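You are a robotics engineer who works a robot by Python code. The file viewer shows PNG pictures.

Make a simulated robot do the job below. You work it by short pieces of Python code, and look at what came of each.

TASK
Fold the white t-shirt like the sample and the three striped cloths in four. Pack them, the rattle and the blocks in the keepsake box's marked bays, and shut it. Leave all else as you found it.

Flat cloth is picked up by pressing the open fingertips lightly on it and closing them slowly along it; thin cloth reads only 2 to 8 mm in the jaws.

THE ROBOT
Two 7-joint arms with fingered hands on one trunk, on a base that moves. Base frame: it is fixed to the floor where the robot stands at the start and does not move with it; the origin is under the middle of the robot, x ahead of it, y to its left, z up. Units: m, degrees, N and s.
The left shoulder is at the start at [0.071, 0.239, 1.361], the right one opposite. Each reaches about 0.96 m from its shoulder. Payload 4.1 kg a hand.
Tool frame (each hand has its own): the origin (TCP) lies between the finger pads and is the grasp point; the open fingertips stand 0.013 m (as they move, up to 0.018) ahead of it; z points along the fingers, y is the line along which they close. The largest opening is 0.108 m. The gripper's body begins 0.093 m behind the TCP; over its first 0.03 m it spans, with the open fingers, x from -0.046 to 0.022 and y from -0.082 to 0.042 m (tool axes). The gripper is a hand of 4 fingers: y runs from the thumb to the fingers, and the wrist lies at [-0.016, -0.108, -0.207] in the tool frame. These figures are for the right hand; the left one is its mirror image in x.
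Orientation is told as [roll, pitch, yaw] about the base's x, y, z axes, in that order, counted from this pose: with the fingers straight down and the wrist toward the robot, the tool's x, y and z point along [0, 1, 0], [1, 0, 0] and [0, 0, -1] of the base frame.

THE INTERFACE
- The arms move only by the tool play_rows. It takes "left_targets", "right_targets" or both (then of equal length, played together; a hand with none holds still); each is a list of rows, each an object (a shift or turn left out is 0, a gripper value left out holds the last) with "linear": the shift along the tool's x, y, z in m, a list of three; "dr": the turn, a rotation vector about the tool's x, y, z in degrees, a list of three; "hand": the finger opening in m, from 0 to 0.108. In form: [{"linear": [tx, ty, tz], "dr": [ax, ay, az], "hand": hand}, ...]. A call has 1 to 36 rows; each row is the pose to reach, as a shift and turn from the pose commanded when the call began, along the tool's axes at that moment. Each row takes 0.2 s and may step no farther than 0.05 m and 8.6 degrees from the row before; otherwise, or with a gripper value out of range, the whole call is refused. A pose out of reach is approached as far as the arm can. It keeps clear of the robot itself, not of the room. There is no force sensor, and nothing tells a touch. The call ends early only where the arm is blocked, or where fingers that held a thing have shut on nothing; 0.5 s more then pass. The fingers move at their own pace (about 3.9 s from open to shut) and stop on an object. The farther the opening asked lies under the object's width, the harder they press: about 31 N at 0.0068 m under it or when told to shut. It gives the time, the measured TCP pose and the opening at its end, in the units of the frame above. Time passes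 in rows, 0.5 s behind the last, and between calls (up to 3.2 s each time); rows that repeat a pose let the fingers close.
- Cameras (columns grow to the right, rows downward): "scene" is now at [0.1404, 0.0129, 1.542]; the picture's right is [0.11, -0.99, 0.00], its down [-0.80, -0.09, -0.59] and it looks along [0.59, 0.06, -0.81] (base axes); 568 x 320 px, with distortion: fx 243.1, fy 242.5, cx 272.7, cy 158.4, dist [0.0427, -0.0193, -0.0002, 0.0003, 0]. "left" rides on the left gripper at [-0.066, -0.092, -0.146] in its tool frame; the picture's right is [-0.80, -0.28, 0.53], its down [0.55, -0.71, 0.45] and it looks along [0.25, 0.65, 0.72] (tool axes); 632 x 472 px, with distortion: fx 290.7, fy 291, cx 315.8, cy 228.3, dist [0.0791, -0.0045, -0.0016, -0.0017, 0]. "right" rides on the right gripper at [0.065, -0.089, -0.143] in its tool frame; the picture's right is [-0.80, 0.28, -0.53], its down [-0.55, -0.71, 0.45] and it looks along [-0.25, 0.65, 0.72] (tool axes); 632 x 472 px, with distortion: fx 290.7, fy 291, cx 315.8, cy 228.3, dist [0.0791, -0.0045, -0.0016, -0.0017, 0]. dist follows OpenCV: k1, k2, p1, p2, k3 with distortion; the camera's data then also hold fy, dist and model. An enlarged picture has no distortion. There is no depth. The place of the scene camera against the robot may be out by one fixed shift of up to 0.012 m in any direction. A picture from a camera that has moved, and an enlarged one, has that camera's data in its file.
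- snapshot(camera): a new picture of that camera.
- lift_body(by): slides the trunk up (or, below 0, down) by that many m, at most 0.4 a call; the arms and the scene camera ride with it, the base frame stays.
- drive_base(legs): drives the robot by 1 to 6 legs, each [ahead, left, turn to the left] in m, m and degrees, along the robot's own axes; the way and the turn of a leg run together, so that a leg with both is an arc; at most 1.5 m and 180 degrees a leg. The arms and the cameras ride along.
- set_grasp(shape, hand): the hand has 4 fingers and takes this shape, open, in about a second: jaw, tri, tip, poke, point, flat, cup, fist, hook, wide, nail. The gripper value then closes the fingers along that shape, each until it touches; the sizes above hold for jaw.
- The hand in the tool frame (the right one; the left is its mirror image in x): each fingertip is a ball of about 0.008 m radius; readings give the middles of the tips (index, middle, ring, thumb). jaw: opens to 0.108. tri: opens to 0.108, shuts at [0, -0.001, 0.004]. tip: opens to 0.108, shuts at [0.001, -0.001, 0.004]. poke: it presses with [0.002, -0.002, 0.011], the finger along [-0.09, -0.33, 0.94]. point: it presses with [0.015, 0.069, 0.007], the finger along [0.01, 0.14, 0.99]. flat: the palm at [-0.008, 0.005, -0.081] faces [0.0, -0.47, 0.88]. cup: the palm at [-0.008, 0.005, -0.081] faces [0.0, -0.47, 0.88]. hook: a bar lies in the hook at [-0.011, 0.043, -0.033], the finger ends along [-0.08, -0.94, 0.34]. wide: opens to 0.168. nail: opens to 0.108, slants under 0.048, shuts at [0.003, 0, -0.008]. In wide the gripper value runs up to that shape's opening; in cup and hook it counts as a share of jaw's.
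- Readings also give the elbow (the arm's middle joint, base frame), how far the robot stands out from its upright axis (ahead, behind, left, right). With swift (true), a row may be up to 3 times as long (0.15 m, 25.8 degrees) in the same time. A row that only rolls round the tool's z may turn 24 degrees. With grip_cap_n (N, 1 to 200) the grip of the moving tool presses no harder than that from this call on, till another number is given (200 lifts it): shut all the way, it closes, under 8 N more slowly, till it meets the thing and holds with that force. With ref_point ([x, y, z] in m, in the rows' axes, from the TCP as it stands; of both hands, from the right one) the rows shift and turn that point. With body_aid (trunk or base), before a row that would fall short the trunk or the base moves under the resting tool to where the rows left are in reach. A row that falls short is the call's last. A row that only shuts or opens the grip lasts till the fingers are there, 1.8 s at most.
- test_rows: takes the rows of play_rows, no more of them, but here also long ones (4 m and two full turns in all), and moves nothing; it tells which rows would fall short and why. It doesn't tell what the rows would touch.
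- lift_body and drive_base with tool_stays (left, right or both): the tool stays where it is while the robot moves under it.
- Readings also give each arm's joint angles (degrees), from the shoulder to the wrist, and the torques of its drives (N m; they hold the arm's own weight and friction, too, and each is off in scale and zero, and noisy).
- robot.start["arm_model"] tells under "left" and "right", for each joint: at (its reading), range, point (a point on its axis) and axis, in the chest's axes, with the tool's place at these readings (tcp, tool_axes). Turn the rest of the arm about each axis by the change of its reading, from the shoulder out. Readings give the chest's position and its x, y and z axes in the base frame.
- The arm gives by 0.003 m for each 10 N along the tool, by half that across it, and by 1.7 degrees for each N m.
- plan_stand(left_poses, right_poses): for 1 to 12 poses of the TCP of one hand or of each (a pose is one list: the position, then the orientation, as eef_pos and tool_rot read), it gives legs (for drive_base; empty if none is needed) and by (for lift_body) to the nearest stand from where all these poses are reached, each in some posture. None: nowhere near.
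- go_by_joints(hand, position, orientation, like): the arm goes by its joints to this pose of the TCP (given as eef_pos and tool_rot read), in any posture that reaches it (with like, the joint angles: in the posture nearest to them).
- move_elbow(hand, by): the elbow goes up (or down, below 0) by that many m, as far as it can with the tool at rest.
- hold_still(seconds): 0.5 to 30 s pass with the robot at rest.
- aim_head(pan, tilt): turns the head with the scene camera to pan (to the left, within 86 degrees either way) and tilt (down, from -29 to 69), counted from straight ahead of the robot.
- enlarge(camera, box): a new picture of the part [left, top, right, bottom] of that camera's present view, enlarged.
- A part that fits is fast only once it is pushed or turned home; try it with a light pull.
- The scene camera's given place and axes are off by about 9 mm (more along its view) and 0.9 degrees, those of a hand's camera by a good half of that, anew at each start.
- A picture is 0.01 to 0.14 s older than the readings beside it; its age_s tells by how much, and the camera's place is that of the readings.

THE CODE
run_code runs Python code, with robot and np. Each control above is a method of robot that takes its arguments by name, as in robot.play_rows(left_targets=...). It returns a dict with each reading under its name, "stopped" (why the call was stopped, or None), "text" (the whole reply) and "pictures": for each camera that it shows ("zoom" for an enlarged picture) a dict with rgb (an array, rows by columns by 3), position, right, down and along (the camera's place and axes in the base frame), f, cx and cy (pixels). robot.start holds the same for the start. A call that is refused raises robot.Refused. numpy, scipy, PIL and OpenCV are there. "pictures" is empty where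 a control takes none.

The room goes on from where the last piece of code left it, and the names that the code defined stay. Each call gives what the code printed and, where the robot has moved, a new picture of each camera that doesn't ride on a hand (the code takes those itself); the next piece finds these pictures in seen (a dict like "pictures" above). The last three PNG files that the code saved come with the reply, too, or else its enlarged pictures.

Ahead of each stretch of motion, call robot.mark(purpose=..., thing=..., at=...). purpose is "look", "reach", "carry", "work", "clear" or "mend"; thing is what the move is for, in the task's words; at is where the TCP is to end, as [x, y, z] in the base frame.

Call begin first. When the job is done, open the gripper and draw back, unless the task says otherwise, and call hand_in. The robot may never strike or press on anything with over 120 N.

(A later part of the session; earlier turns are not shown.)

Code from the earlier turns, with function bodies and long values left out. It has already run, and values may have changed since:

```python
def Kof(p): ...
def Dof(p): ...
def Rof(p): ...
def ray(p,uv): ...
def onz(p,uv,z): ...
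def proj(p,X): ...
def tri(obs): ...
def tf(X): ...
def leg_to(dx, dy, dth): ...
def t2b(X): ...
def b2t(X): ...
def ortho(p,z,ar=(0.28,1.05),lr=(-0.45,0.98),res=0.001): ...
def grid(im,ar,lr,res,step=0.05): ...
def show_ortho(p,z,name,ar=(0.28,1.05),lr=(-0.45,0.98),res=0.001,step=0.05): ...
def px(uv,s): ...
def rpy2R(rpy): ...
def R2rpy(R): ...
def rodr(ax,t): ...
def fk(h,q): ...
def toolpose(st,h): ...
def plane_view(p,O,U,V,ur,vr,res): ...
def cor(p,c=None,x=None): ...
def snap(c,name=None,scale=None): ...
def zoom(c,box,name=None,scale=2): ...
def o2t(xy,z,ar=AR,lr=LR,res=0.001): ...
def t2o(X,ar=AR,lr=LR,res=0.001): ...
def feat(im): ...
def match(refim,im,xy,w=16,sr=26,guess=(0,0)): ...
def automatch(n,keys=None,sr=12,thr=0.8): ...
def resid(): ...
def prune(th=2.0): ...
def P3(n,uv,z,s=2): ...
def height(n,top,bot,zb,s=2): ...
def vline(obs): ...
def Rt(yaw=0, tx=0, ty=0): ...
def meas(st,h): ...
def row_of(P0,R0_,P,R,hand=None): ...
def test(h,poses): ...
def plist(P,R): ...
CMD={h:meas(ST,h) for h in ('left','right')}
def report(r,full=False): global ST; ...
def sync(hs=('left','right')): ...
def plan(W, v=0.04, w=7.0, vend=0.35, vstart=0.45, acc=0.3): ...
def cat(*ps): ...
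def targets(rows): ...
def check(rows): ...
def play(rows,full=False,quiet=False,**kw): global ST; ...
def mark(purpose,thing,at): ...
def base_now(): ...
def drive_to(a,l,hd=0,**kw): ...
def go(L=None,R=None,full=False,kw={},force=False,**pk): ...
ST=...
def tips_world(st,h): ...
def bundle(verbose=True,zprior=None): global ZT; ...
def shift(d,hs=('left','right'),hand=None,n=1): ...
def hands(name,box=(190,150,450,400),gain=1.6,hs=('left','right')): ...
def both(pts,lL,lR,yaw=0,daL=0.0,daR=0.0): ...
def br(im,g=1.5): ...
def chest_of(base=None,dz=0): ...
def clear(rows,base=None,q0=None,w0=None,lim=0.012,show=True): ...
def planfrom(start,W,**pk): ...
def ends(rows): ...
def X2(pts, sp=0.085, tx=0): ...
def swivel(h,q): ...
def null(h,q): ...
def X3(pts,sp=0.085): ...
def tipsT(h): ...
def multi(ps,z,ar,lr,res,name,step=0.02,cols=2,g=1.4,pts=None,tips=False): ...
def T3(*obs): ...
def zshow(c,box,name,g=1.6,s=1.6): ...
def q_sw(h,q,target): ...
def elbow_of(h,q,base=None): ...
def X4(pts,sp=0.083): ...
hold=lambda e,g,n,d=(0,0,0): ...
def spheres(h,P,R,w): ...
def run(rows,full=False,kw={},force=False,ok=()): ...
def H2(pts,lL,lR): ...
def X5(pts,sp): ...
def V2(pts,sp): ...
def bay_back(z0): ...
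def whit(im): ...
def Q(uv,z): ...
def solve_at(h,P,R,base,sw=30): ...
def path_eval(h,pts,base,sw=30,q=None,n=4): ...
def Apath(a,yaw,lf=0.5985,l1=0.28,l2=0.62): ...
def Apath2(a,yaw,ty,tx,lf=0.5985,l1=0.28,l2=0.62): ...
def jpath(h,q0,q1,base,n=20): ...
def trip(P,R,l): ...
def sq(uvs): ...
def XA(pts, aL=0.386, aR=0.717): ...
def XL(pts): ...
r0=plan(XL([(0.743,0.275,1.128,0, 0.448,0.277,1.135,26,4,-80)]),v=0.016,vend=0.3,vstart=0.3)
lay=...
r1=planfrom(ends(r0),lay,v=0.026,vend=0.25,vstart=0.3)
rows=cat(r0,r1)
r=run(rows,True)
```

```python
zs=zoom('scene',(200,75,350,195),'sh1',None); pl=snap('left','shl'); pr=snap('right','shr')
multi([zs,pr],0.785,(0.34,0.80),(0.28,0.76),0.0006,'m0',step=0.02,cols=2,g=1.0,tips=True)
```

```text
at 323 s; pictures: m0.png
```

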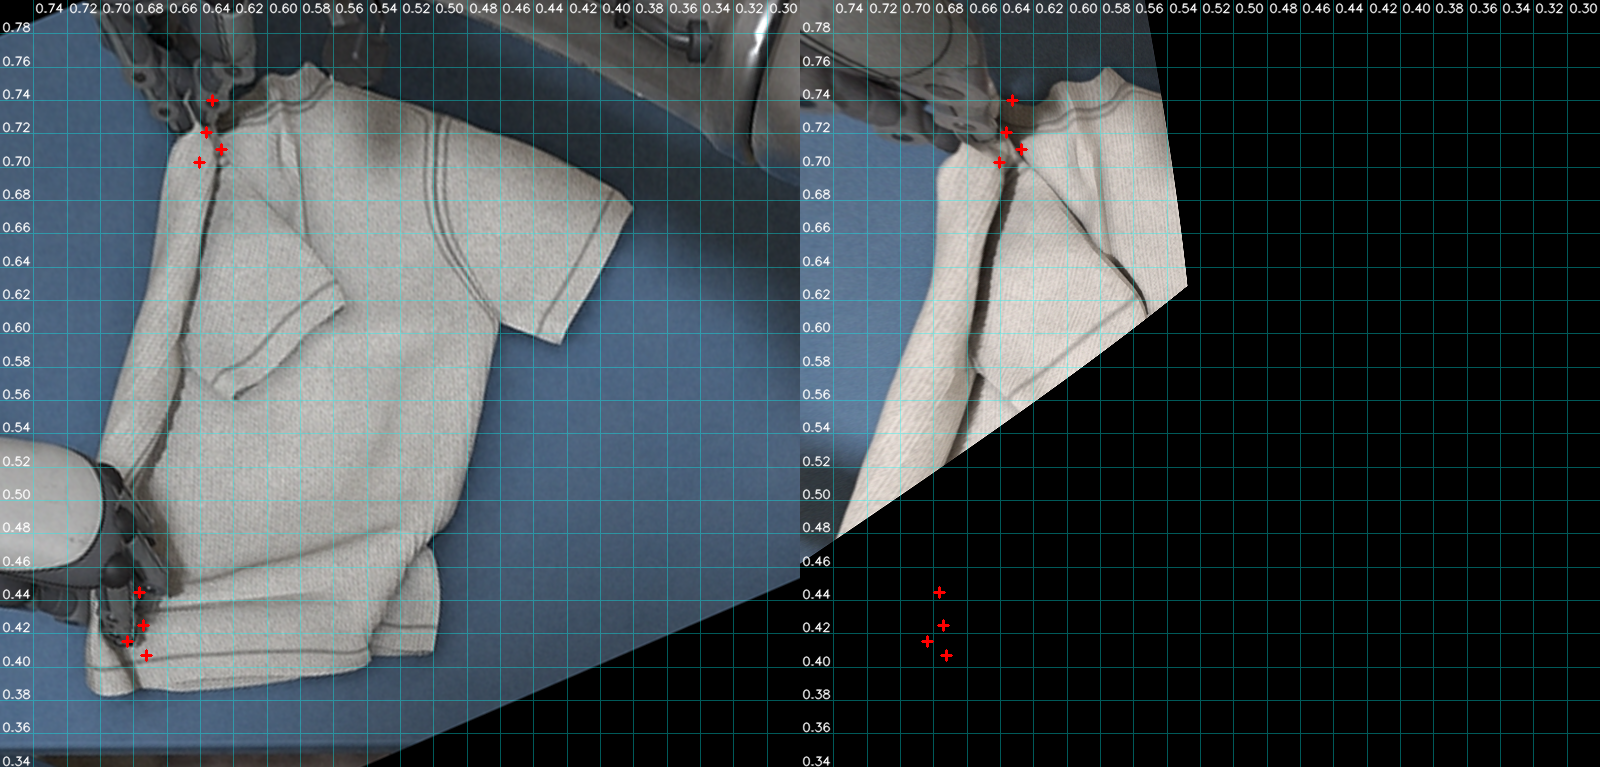

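```python
print(swivel('left',ST['left_joint angles']),swivel('right',ST['right_joint angles']))
qL=q_sw('left',ST['left_joint angles'],25); print(np.round(qL),elbow_of('left',qL))
W=XL([(0.711,0.672,0.824,7, 0.410,0.672,0.836,-12,-2,-86),(0.711,0.692,0.815,3, 0.406,0.652,0.828,-24,-2,-86),(0.711,0.702,0.804,0, 0.405,0.634,0.805,-32,-2,-86)])
rows=plan(W,v=0.014,w=5,vend=0.3)
print([round(float(np.linalg.norm(a[0]-b[0])),3) for a,b in zip(rows['left'],rows['right'])])
for z in (1.36,1.28):
    clear(rows,base=(0.065,0.333,24.3,z),q0={'left':qL,'right':ST['right_joint angles']},lim=0.06)
```

```text
72.27497079543328 36.99929399689483
[  13.   19.  -19.  102.   58. -101.  -74.] [0.0942 0.7239 1.0094]
[0.298, 0.298, 0.3, 0.302, 0.304, 0.307, 0.309, 0.312, 0.313, 0.313]
right ik worst [0.015 0.304 9.   ] q end [ 62.  -1. -70.  26.  90. -34. -37.] elbow end [0.49 0.37 1.18] l range [0.24 0.38]
left ik worst [0.    0.012 9.   ] q end [  12.   15.  -43.  105.   25. -102.  -58.] elbow end [0.1  0.69 1.  ] l range [0.69 0.73]
close: {('right', 'table'): (0.028, 9, 13), ('right', 'sample'): (0.05, 9, 11), ('left', 'table'): (0.016, 9, 7)}
right ik worst [0.    0.012 8.   ] q end [ 55.   4. -44.  48.  55. -51. -23.] elbow end [0.51 0.33 1.07] l range [0.22 0.33]
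left ik worst [0.    0.022 0.   ] q end [  17.   18.  -43.  117.   33. -112.  -50.] elbow end [0.12 0.72 0.94] l range [0.72 0.74]
close: {('right', 'table'): (0.028, 9, 13), ('right', 'sample'): (0.05, 9, 11), ('left', 'table'): (0.016, 9, 7)}
at 323 s; pictures: none, as the robot has not moved
```

```python
r=robot.move_elbow(hand='left',by=-0.085); report(r)
r=robot.lift_body(by=-0.06,tool_stays='both'); report(r,True)
mark('work','white t-shirt',(0.711,0.702,0.804))
W=XL([(0.711,0.672,0.824,7, 0.410,0.672,0.836,-10,-2,-86),(0.711,0.692,0.815,3, 0.406,0.652,0.828,-21,-2,-86),(0.711,0.702,0.805,0, 0.406,0.634,0.806,-28,-2,-86)])
rows=plan(W,v=0.014,w=5,vend=0.3)
clear(rows,lim=0.06)
r=run(rows,True)
zs=zshow('scene',(170,50,370,210),'zs',g=1.1)
hands('h0',(40,20,600,460),gain=1.2)
```

```text
L [0.416  0.6748 0.8242] err mm [ 0.  -0.2  0.2] deg [-0.1 -0.1 -0.1] w 0.0 elbow [0.09 0.79 1.04]
R [0.7116 0.634  0.8198] err mm [ 0.6 -1.  -0.2] deg [ 0.1 -0.1 -0.1] w 0.0 elbow [0.49 0.23 1.09]
base [0.065 0.333] 24.3 chest z 1.3597 out [0.76, 0.29, 0.49, 0.35] t 323.8
L [0.4163 0.6744 0.8246] err mm [ 0.3 -0.6  0.6] deg [-0.  -0.1 -0. ] w 0.0 elbow [0.09 0.8  0.99]
   q [17.7, 30.9, -27.4, 111.1, 70.8, -95.2, -61.5] tau [13.73, 5.32, 4.59, 6.48, -0.21, 0.28, 0.07] 
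   tips [[-0.01, 0.0022, 0.0048], [0.0086, 0.0018, 0.0055], [0.028, 0.0005, -0.0005], [-0.0005, -0.0084, 0.0046]]
R [0.7114 0.6335 0.8208] err mm [ 0.4 -1.5  0.8] deg [ 0.1 -0.1 -0. ] w 0.0 elbow [0.5  0.21 1.03]
   q [39.6, 15.0, -38.8, 72.3, 54.8, -47.8, -25.3] tau [22.77, 2.35, 5.32, 6.96, -0.53, 1.02, -0.01] 
   tips [[0.0097, 0.0042, 0.0056], [-0.0086, 0.0021, 0.0045], [-0.028, 0.001, 0.0005], [0.0013, -0.0071, 0.0025]]
base [0.065 0.333] 24.3 chest z 1.2992 out [0.76, 0.29, 0.5, 0.37] t 325.5
right ik worst [0.    0.006 8.   ] q end [ 55.   2. -44.  43.  56. -49. -26.] elbow end [0.5  0.34 1.09] l range [0.22 0.34]
left ik worst [0.   0.01 8.  ] q end [  21.   26.  -48.  117.   42. -102.  -45.] elbow end [0.12 0.77 0.98] l range [0.77 0.8 ]
close: {('right', 'table'): (0.029, 8, 13), ('right', 'sample'): (0.05, 8, 11), ('left', 'table'): (0.02, 8, 7)}
close {}
L [0.4062 0.6336 0.8065] err mm [ 0.2 -0.4  0.5] deg [-0.3  0.   0.1] w 0.0 elbow [0.13 0.79 0.99]
   q [22.6, 28.4, -50.5, 117.3, 44.2, -99.5, -42.3] tau [12.33, 3.1, 4.73, 7.15, -0.47, 0.02, 0.02] 
   tips [[-0.01, 0.0022, 0.0048], [0.0086, 0.0018, 0.0055], [0.028, 0.0005, -0.0005], [-0.0011, -0.0077, 0.0044]]
R [0.7122 0.7011 0.8053] err mm [ 1.2 -0.9  0.3] deg [ 0.1 -0.2 -0. ] w 0.0 elbow [0.5  0.33 1.09]
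   q [54.5, 2.7, -43.7, 45.4, 54.7, -49.4, -24.8] tau [25.37, 2.27, 3.99, 6.63, -0.91, 0.88, 0.03] 
   tips [[0.0097, 0.0042, 0.0056], [-0.0086, 0.0021, 0.0045], [-0.028, 0.001, 0.0005], [0.0013, -0.0071, 0.0025]]
base [0.065 0.333] 24.3 chest z 1.2997 out [0.8, 0.29, 0.47, 0.31] t 327.9
at 328 s; pictures: scene, zs.png, h0.png
```

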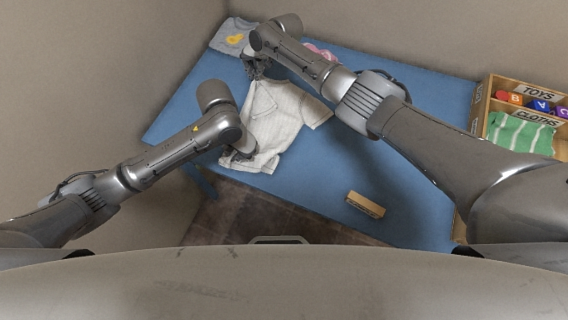

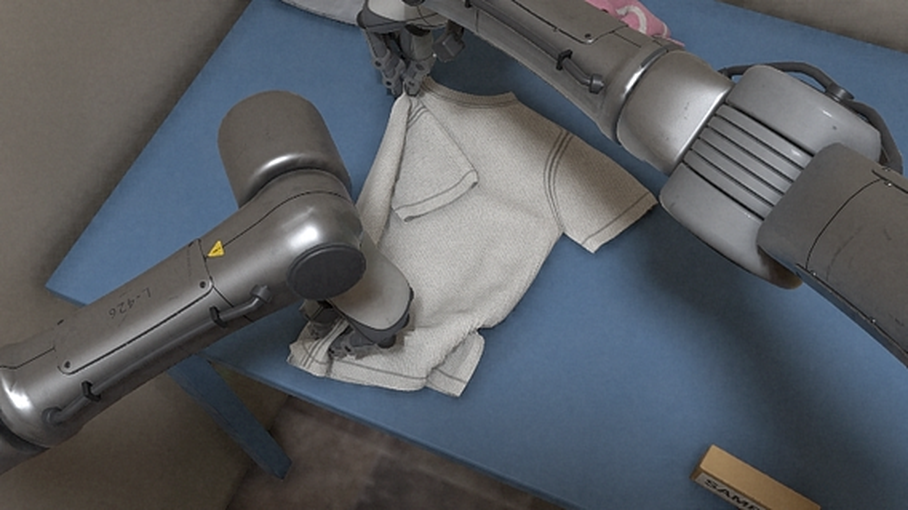

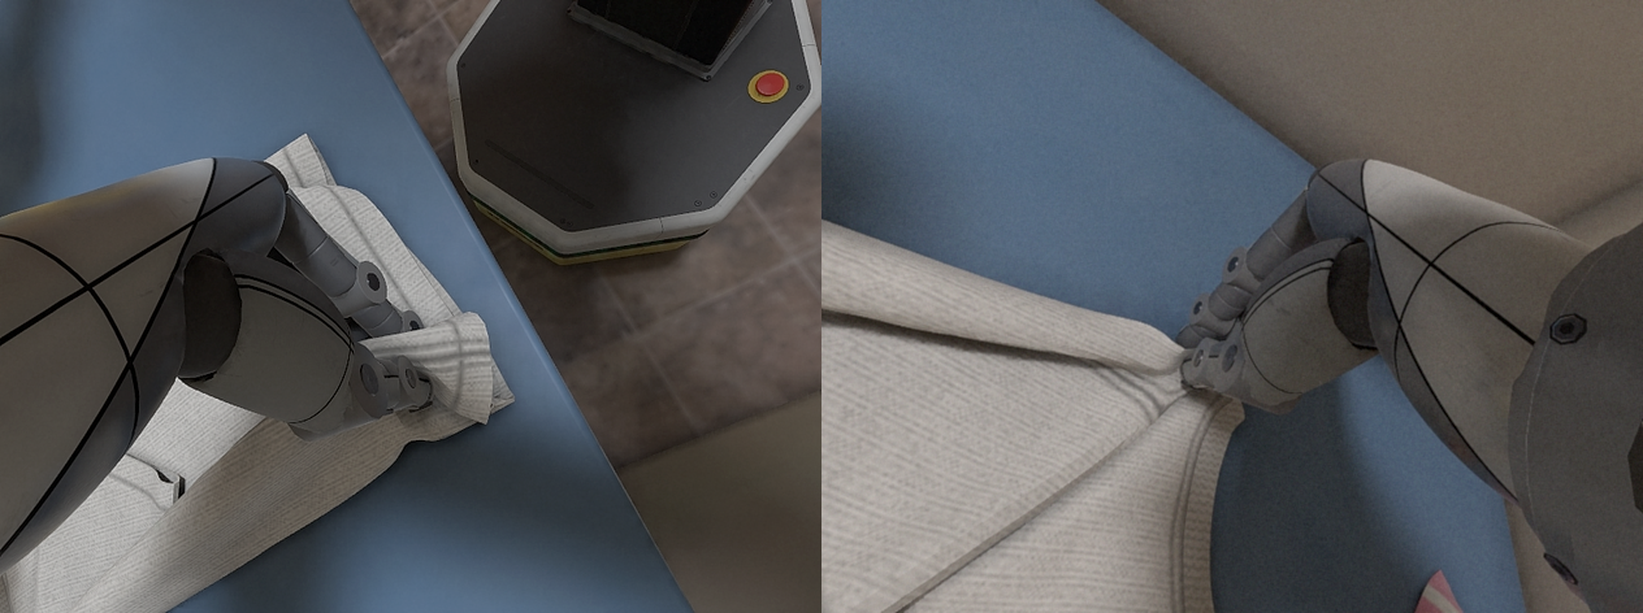

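```python
zs=zoom('scene',(190,65,350,190),'sh1',None); pl=snap('left','shl'); pr=snap('right','shr')
multi([zs,pl],0.785,(0.34,0.80),(0.34,0.78),0.00055,'m0',step=0.02,cols=2,g=1.0,tips=True)
zshow('left',(290,220,430,360),'zl2',g=1.3)
zshow('scene',(212,145,288,185),'zs2',g=1.3)
```

```text
at 328 s; pictures: m0.png, zl2.png, zs2.png
```

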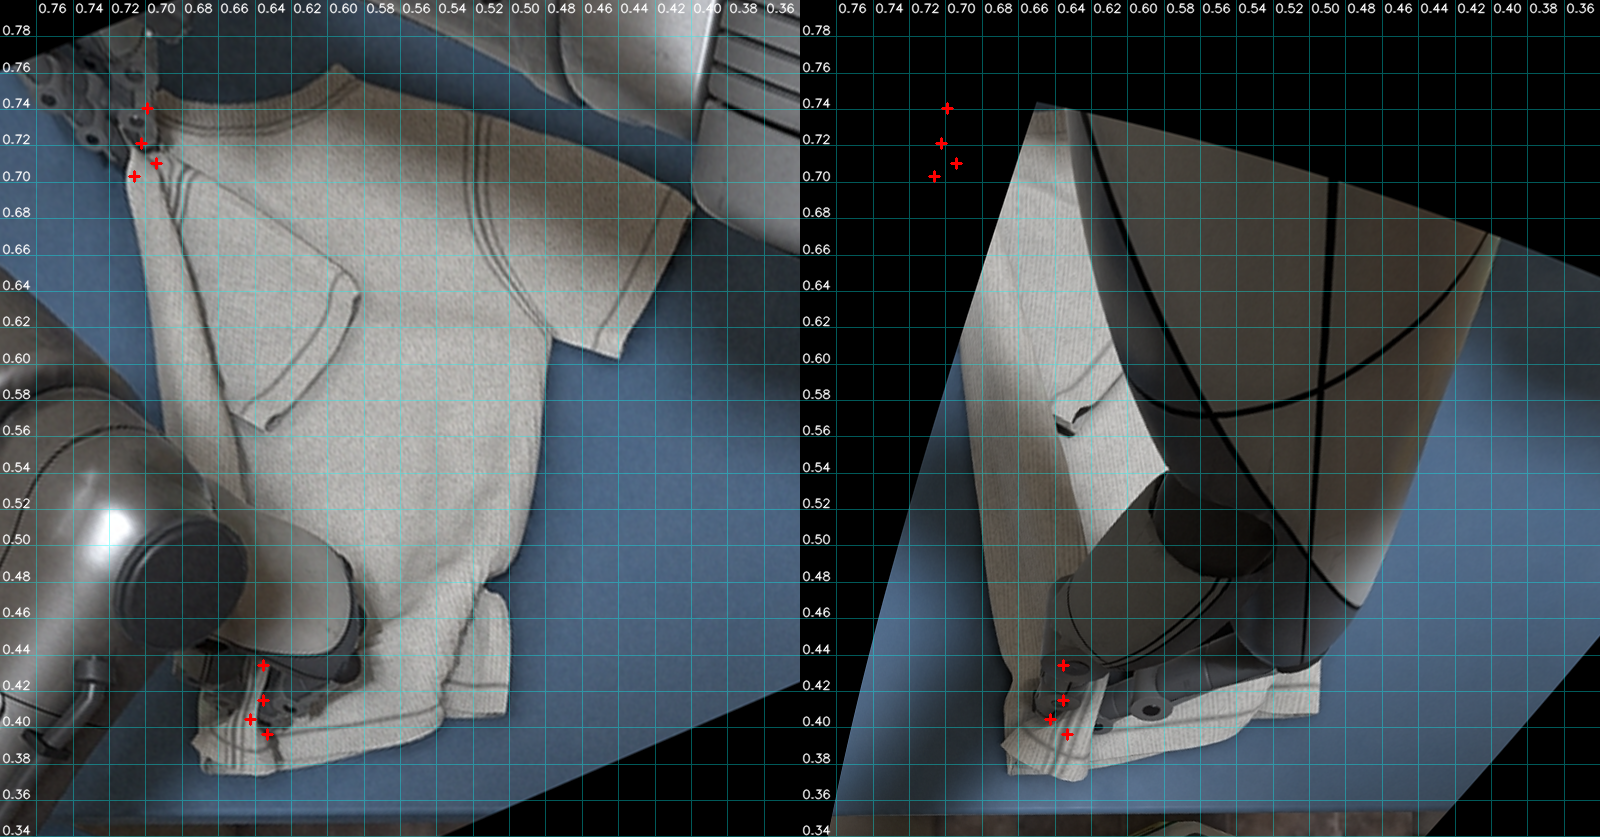

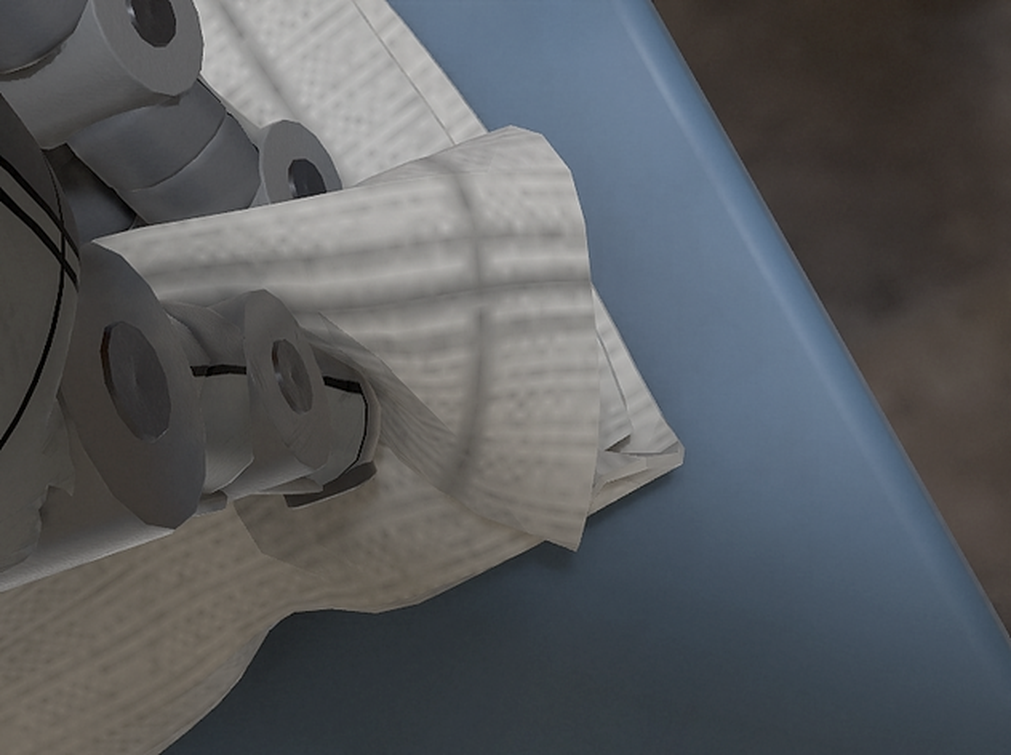

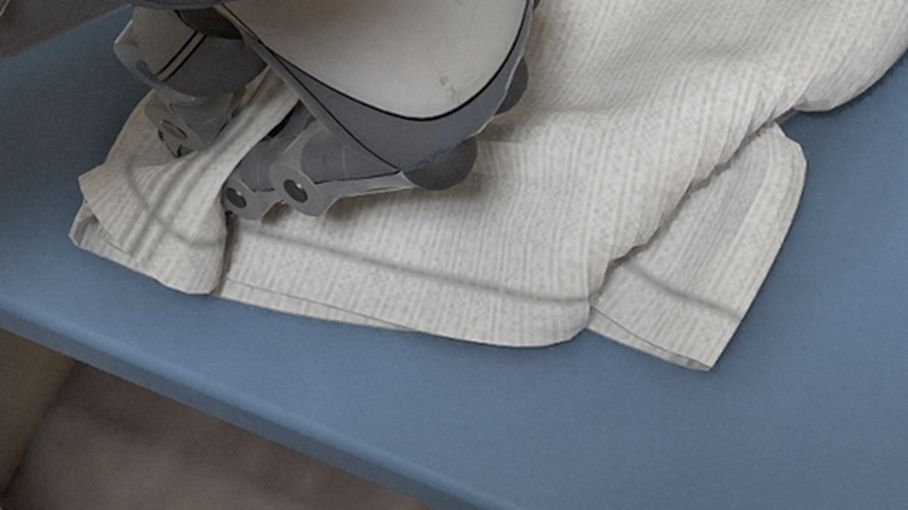

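```python
eR={'right':CMD['right']}
r1=hold(eR,0.03,6,(0,0.016,0.004))
PCn=np.array([0.43,0.512,0.7922])
for yaw in (20,35,50):
    Rn=Rt(yaw)
    r2=planfrom(ends(r1),{'right':[((0.711,0.72,0.845),Rt(84),0.03),((0.62,0.57,0.875),Rt(65),0.0),(PCn+[0.015,-0.02,0.05],Rn,None),(PCn+[0,-0.002,0.022],Rn,None),(PCn,Rn,None)]},v=0.035,vend=0.25)
    rr=cat(r1,r2); n=len(rr['right'])
    rr['left']=[(CMD['left'][0]+np.array([0,0,-0.005])*min(1,(i+1)/8),CMD['left'][1],None) for i in range(n)]
    print(yaw,n); clear(rr,lim=0.04)
```

```text
20 23
right ik worst [ 0.     0.011 22.   ] q end [ -0.   4. -59. 108. -31. -86.  61.] elbow end [0.24 0.15 0.92] l range [0.15 0.36]
left ik worst [0.    0.001 0.   ] q end [ 22.  28. -51. 116.  44. -99. -43.] elbow end [0.13 0.78 0.99] l range [0.78 0.79]
close: {('right', 'table'): (0.016, 22, 13), ('right', 'sample'): (0.032, 5, 10), ('left', 'table'): (0.015, 22, 7), ('L', 'R'): (0.018, 22, (12, 6))}
35 22
right ik worst [ 0.     0.011 21.   ] q end [  1.   9. -59. 112. -23. -80.  49.] elbow end [0.26 0.12 0.92] l range [0.12 0.36]
left ik worst [0.    0.001 0.   ] q end [ 22.  28. -51. 116.  44. -99. -43.] elbow end [0.13 0.78 0.99] l range [0.78 0.79]
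close: {('right', 'table'): (0.016, 21, 13), ('right', 'sample'): (0.032, 5, 10), ('left', 'table'): (0.015, 21, 7), ('L', 'R'): (0.013, 21, (12, 6))}
50 22
right ik worst [ 0.    0.01 21.  ] q end [  3.  13. -58. 115. -12. -75.  36.] elbow end [0.29 0.1  0.92] l range [0.1  0.36]
left ik worst [0.    0.001 0.   ] q end [ 22.  28. -51. 116.  44. -99. -43.] elbow end [0.13 0.78 0.99] l range [0.78 0.79]
close: {('right', 'table'): (0.016, 21, 13), ('right', 'sample'): (0.032, 5, 10), ('left', 'table'): (0.015, 21, 7), ('L', 'R'): (0.009, 20, (16, 6))}
at 328 s; pictures: none, as the robot has not moved
```

```python
mark('work','white t-shirt',(0.416,0.456,0.792))
Rn=Rt(25)
r2=planfrom(ends(r1),{'right':[((0.711,0.72,0.845),Rt(84),0.03),((0.62,0.57,0.875),Rt(65),0.0),(PCn+[0.015,-0.02,0.05],Rn,None),(PCn+[0,-0.002,0.022],Rn,None),(PCn,Rn,None)]},v=0.035,vend=0.25)
rr=cat(r1,r2); n=len(rr['right'])
rr['left']=[(CMD['left'][0]+np.array([0,0,-0.006])*min(1,(i+1)/8),CMD['left'][1],None) for i in range(n)]
r=run(rr,True)
zs=zshow('scene',(170,50,370,210),'zs',g=1.1)
hands('h0',(120,130,520,460),gain=1.2)
```

```text
close {}
L [0.4059 0.6334 0.8007] err mm [-0.1 -0.6  0.7] deg [-0.4  0.1  0.1] w 0.0 elbow [0.12 0.78 0.99]
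   q [22.4, 28.3, -50.9, 116.2, 43.9, -98.5, -42.9] tau [13.27, 3.19, 4.48, 6.6, -0.66, 0.11, 0.0] 
   tips [[-0.01, 0.0022, 0.0048], [0.0086, 0.0018, 0.0055], [0.028, 0.0005, -0.0005], [-0.0015, -0.0098, 0.0035]]
R [0.4302 0.5108 0.7934] err mm [ 0.2 -1.2  1.2] deg [-0.3  0.2 -0. ] w 0.0 elbow [0.28 0.13 0.92]
   q [4.0, 9.6, -62.7, 110.3, -25.5, -86.2, 62.4] tau [6.07, -3.3, 1.41, 6.7, -1.17, 0.12, -0.07] 
   tips [[0.012, 0.0056, 0.004], [-0.0104, -0.0087, -0.0022], [-0.0278, 0.0014, 0.0011], [0.0037, 0.007, -0.0014]]
base [0.065 0.333] 24.3 chest z 1.2997 out [0.51, 0.29, 0.47, 0.35] t 333.0
at 333 s; pictures: scene, zs.png, h0.png
```

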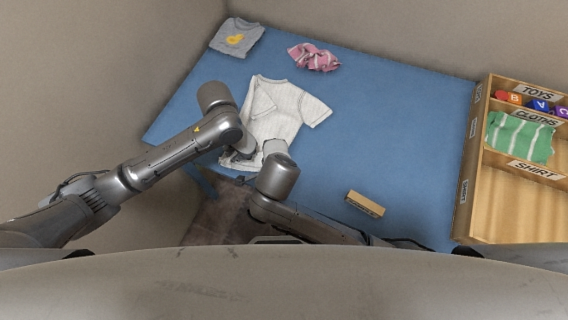

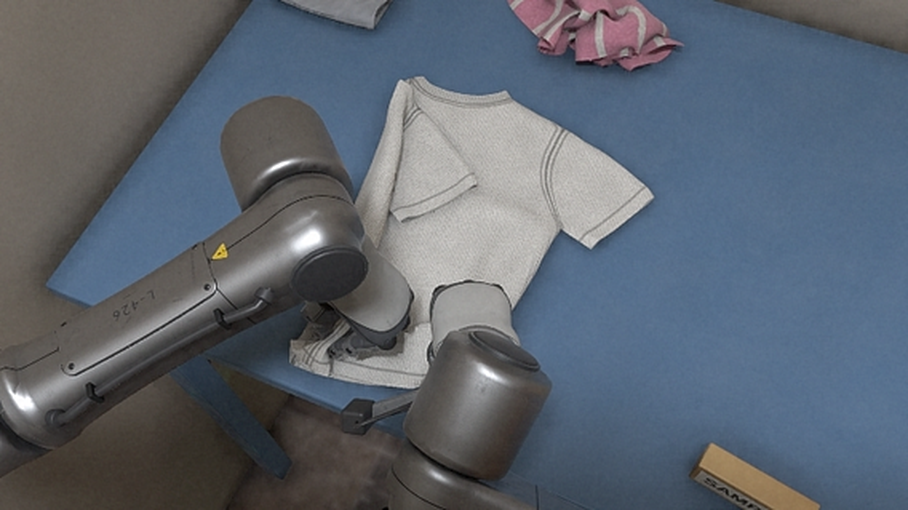

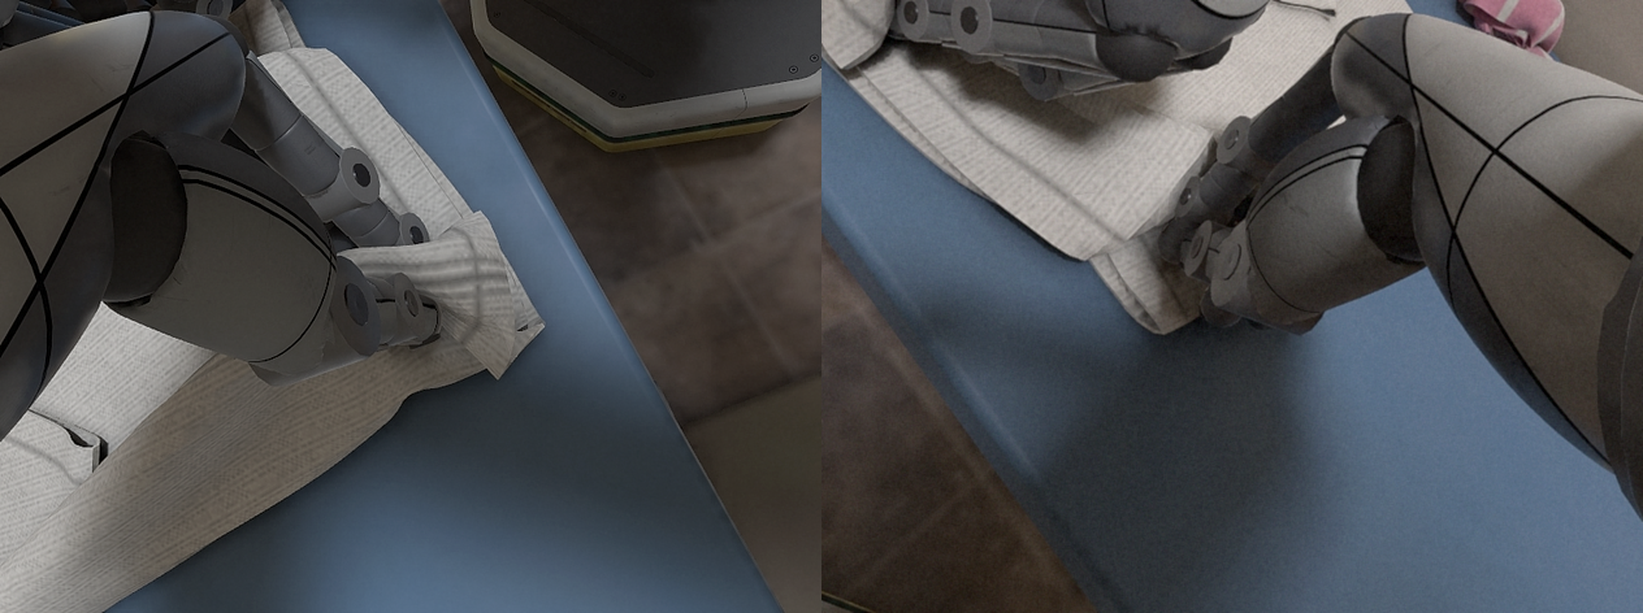

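```python
PL=CMD['left'][0]+np.array([0,0,-0.003])
rows=plan({'right':[((0.429,0.505,0.7912),Rn,None),((0.417,0.455,0.7912),Rn,None)],'left':[(PL,None,None),(PL,None,None)]},v=0.012,vend=0.4)
r=run(rows,True)
zs=zshow('scene',(170,50,370,210),'zs',g=1.1)
hands('h0',(120,130,520,460),gain=1.2)
```

```text
close {('left', 'table'): (0.011, 6, 7)}
L [0.4062 0.6333 0.7974] err mm [ 0.2 -0.7  0.4] deg [-0.4  0.1  0.1] w 0.0 elbow [0.12 0.78 0.99]
   q [22.4, 28.2, -51.0, 115.7, 43.8, -98.1, -43.1] tau [13.96, 2.47, 4.6, 6.31, -0.79, -0.08, 0.11] 
   tips [[-0.01, 0.0022, 0.0048], [0.0086, 0.0018, 0.0055], [0.028, 0.0005, -0.0005], [-0.0015, -0.0098, 0.0035]]
R [0.4178 0.4541 0.7943] err mm [ 0.8 -0.9  3.1] deg [-0.3  0.2 -0. ] w 0.0 elbow [0.26 0.07 0.92]
   q [-1.2, 16.4, -63.2, 118.1, -26.9, -85.4, 62.2] tau [3.23, -0.49, 0.94, 5.41, -0.57, -0.62, -0.26] 
   tips [[0.0129, 0.0084, 0.0049], [-0.0112, -0.0102, -0.0026], [-0.0279, 0.0006, 0.0], [0.0044, 0.0087, -0.002]]
base [0.065 0.333] 24.3 chest z 1.2994 out [0.51, 0.29, 0.46, 0.39] t 335.1
at 335 s; pictures: scene, zs.png, h0.png
```

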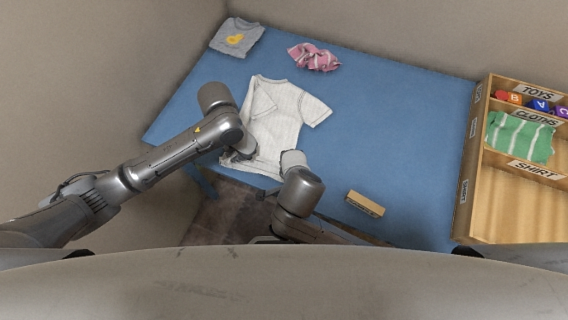

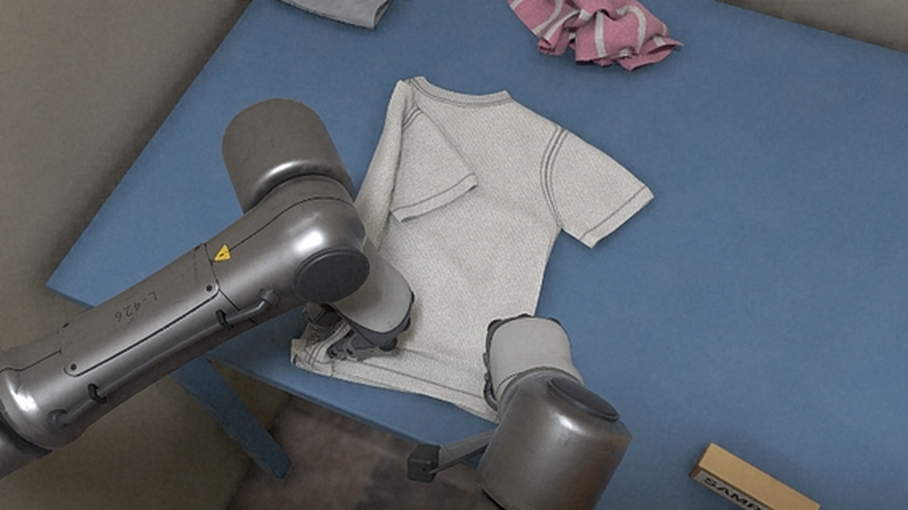

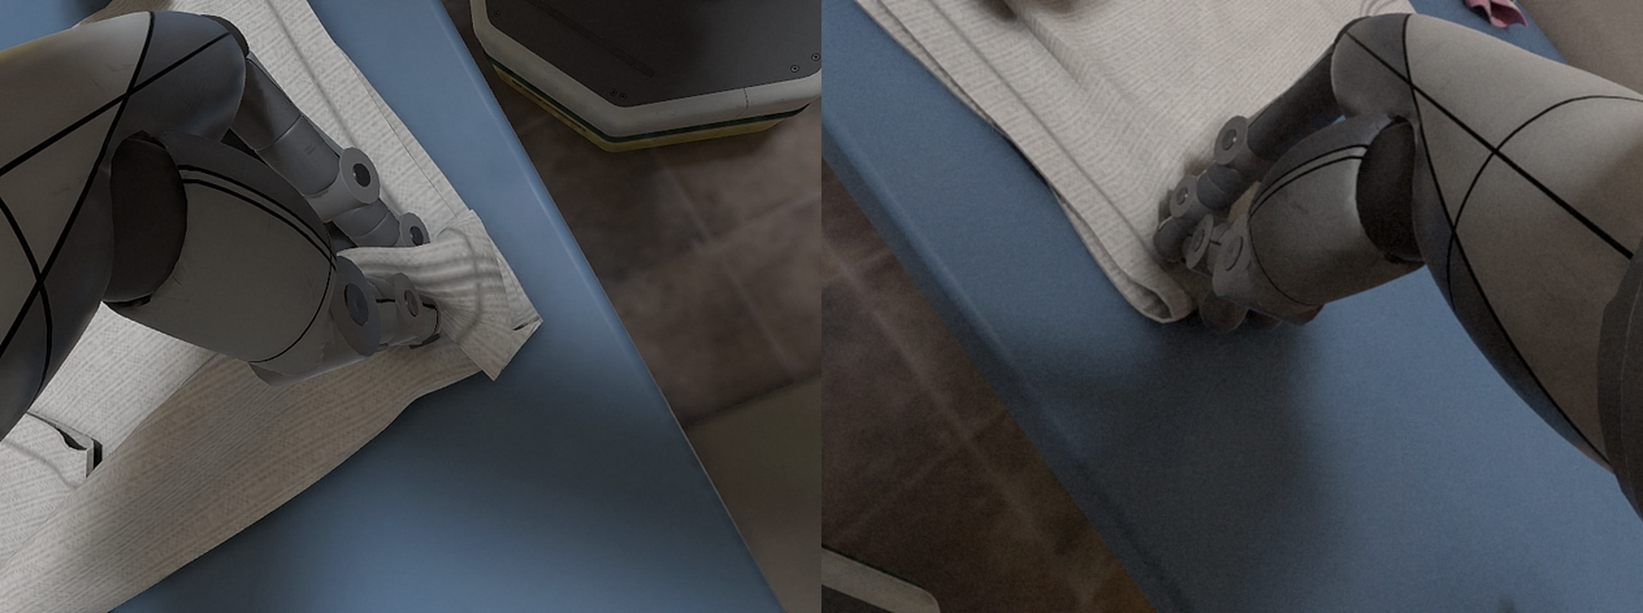

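```python
zs=zoom('scene',(190,65,350,190),'sh1',None); pl=snap('left','shl'); pr=snap('right','shr')
multi([zs,pr],0.783,(0.34,0.80),(0.34,0.78),0.00055,'m0',step=0.02,cols=2,g=1.0,tips=True)
zshow('right',(130,170,360,400),'zr',g=1.5)
```

```text
at 335 s; pictures: m0.png, zr.png
```

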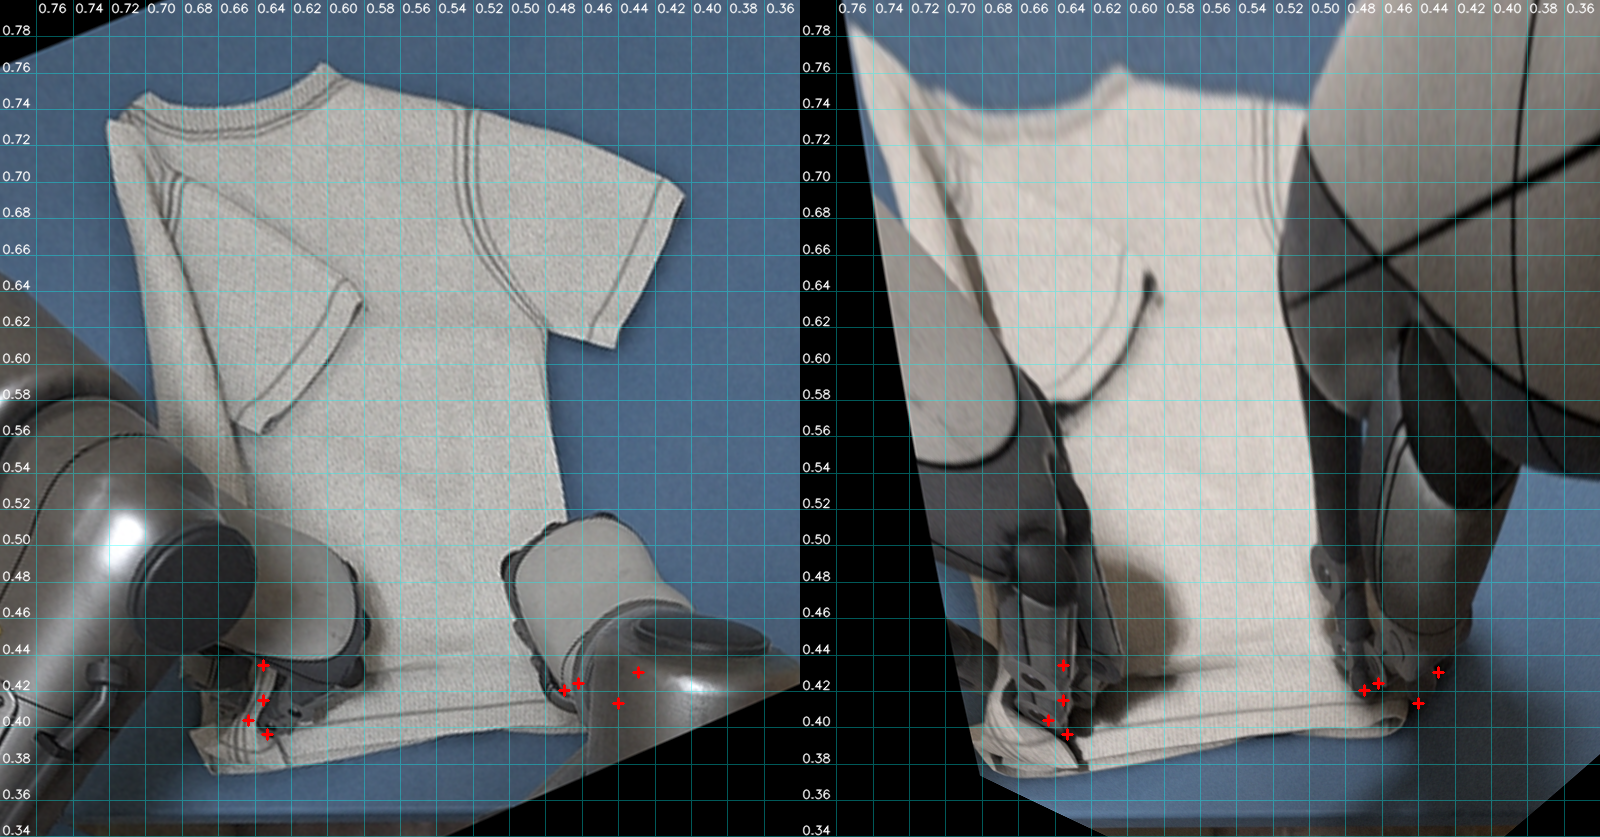

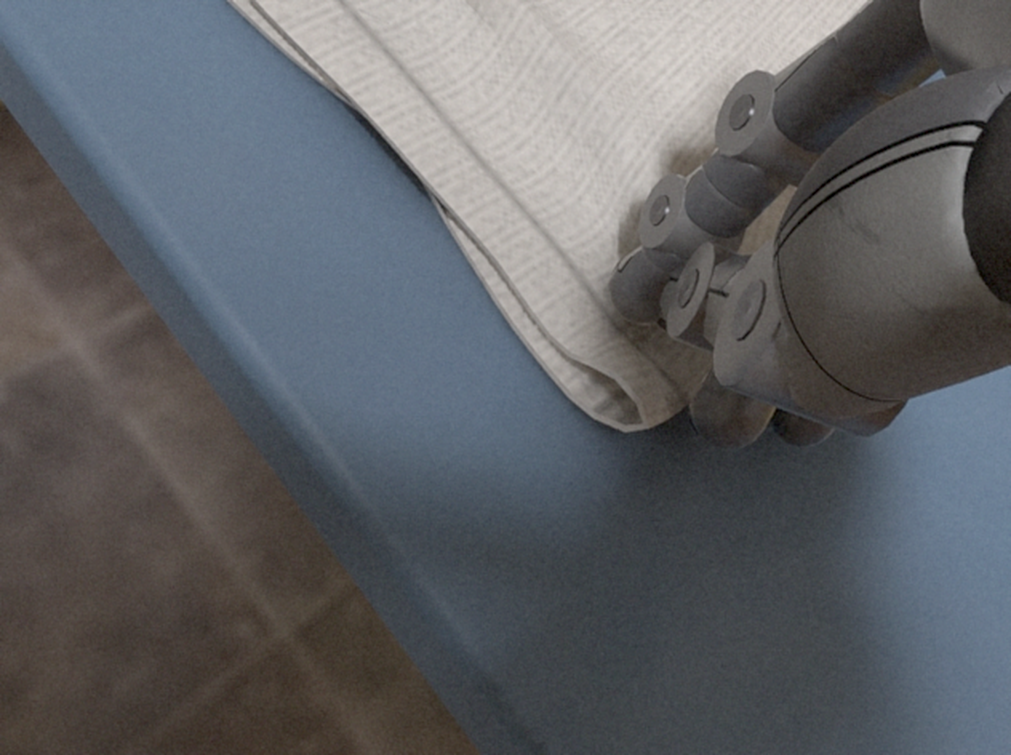

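```python
uS=np.array([0.989,0.146,0]); nS=np.array([-0.146,0.989,0]); OS=np.array([0.7575,0.65,0])
def SP(s,o,z): return OS+s*uS+o*nS+np.array([0,0,z])
PLp=SP(-0.385+0.029,-0.148+0.017,0.7912); RLp=Rt(18)
PRp=np.array([0.670,0.443,0.7912]); RRp=Rt(66)
print(PLp)
L0=CMD['left'][0]; R0_=CMD['right'][0]
ra=plan({'left':[(L0+[0,-0.012,0.007],Rt(-86,-2,-16),0.03),(L0+[0.002,-0.045,0.011],Rt(-86,-2,-6),None)],
         'right':[(R0_+[0.01,-0.005,0.03],Rt(28),0.03),(R0_+[0.11,-0.03,0.06],Rt(45),None)]},v=0.016,vend=1,vstart=0.4)
rb=planfrom(ends(ra),{'left':[(L0+[0.006,-0.075,0.04],Rt(-70),0.028),(PLp+[0,0.035,0.05],Rt(-15),None),(PLp+[0,0,0.028],RLp,None)],
         'right':[((0.60,0.425,0.85),Rt(55),0.028),(PRp+[-0.015,-0.005,0.045],RRp,None),(PRp+[0,0,0.028],RRp,None)]},v=0.03,vstart=0.7)
rows=cat(ra,rb); print(check(rows)); clear(rows,lim=0.04)
```

```text
[0.4245 0.4685 0.7912]
(27, ['every row is in reach'])
left ik worst [0.    0.014 5.   ] q end [-17. -11. -48. 113. -37. -75.  28.] elbow end [-0.01  0.45  0.94] l range [0.45 0.79]
right ik worst [ 0.    0.03 18.  ] q end [ 27.  39. -50. 104.  37. -54.  16.] elbow end [0.49 0.03 1.04] l range [0.01 0.07]
close: {('left', 'table'): (0.012, 0, 7), ('right', 'table'): (0.021, 0, 13)}
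at 335 s; pictures: scene
```

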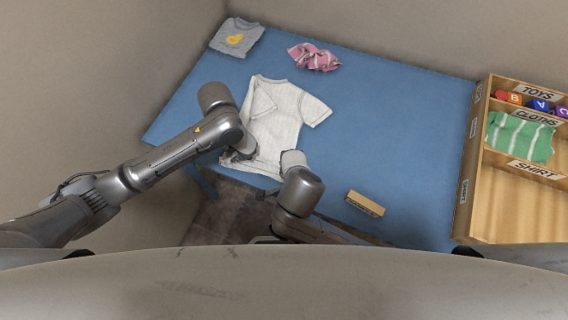

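```python
mark('clear','white t-shirt',L0+[0.006,-0.075,0.04])
ra=plan({'left':[(L0+[0,-0.012,0.007],Rt(-86,-2,-16),0.03),(L0+[0.002,-0.045,0.011],Rt(-86,-2,-6),None),(L0+[0.006,-0.08,0.045],Rt(-68),0.028)],
         'right':[(R0_+[0.003,-0.002,0.025],Rt(28),0.03),(R0_+[0.07,-0.025,0.055],Rt(40),None),((0.58,0.425,0.855),Rt(53),0.028)]},v=0.018,w=5,vend=0.5,vstart=0.3)
r=run(ra)
zs=zshow('scene',(170,50,370,210),'zs',g=1.1)
hands('h0',(20,100,620,470),gain=1.2)
```

```text
close {('left', 'table'): (0.011, 0, 7)}
L [0.4122 0.5539 0.8418] err mm [ 0.2 -0.1 -0.2] deg [-0.1  0.1  0.2] w 0.0283 elbow [0.07 0.75 0.96]
R [0.5805 0.4241 0.855 ] err mm [ 0.5 -0.9 -0. ] deg [-0.2 -0.3  0. ] w 0.0287 elbow [0.43 0.01 1.  ]
base [0.065 0.333] 24.3 chest z 1.2999 out [0.58, 0.29, 0.46, 0.53] t 338.9
at 339 s; pictures: scene, zs.png, h0.png
```

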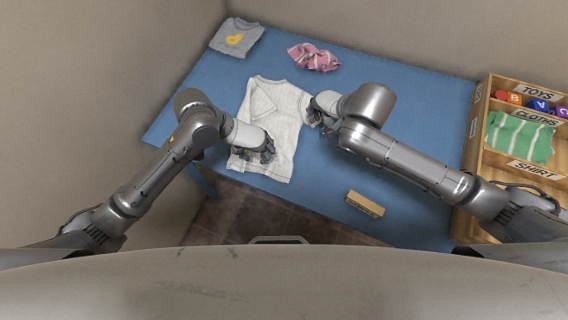

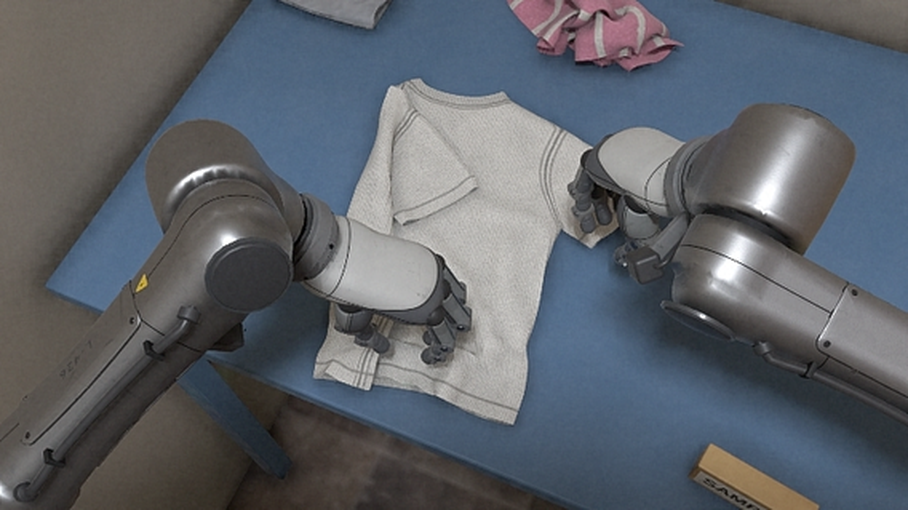

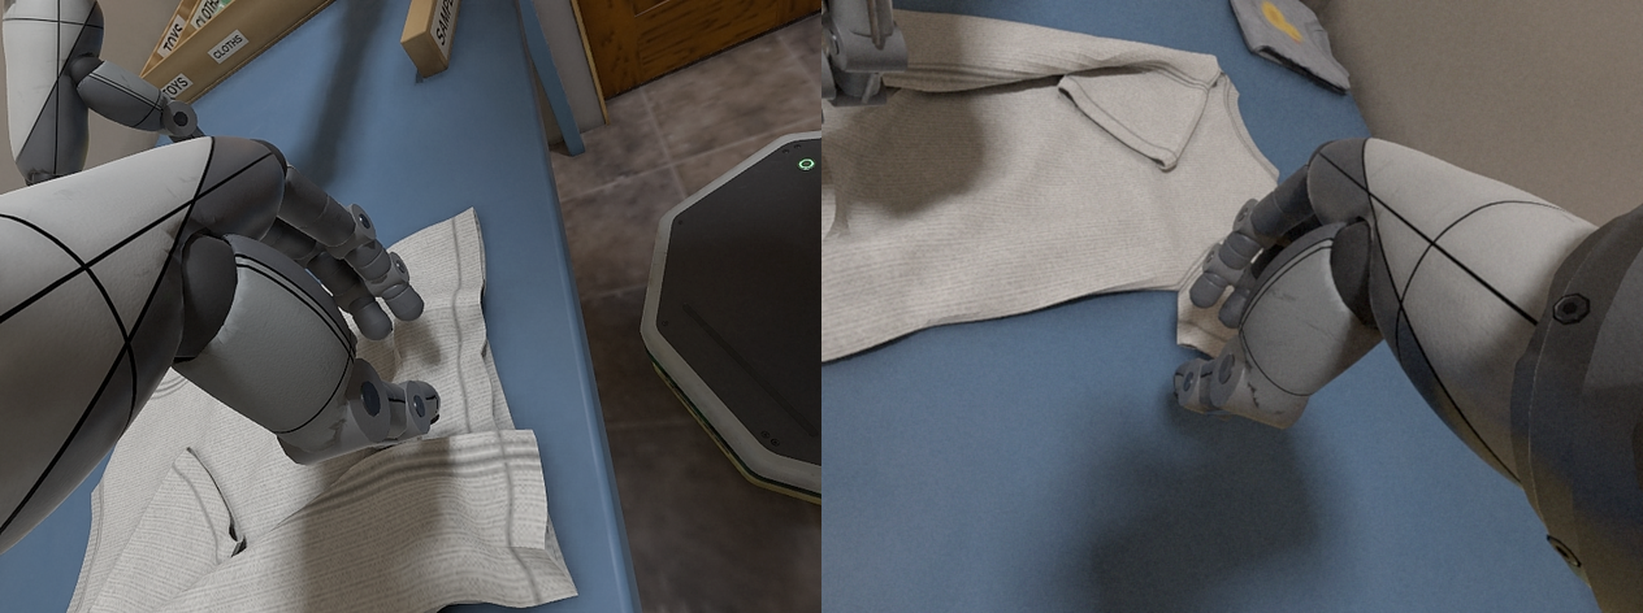

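```python
zs=zoom('scene',(190,65,350,190),'sh1',None); pl=snap('left','shl'); pr=snap('right','shr')
multi([zs,pl,pr],0.784,(0.34,0.80),(0.36,0.78),0.00075,'m0',step=0.02,cols=3,g=1.0)
```

```text
at 339 s; pictures: m0.png
```

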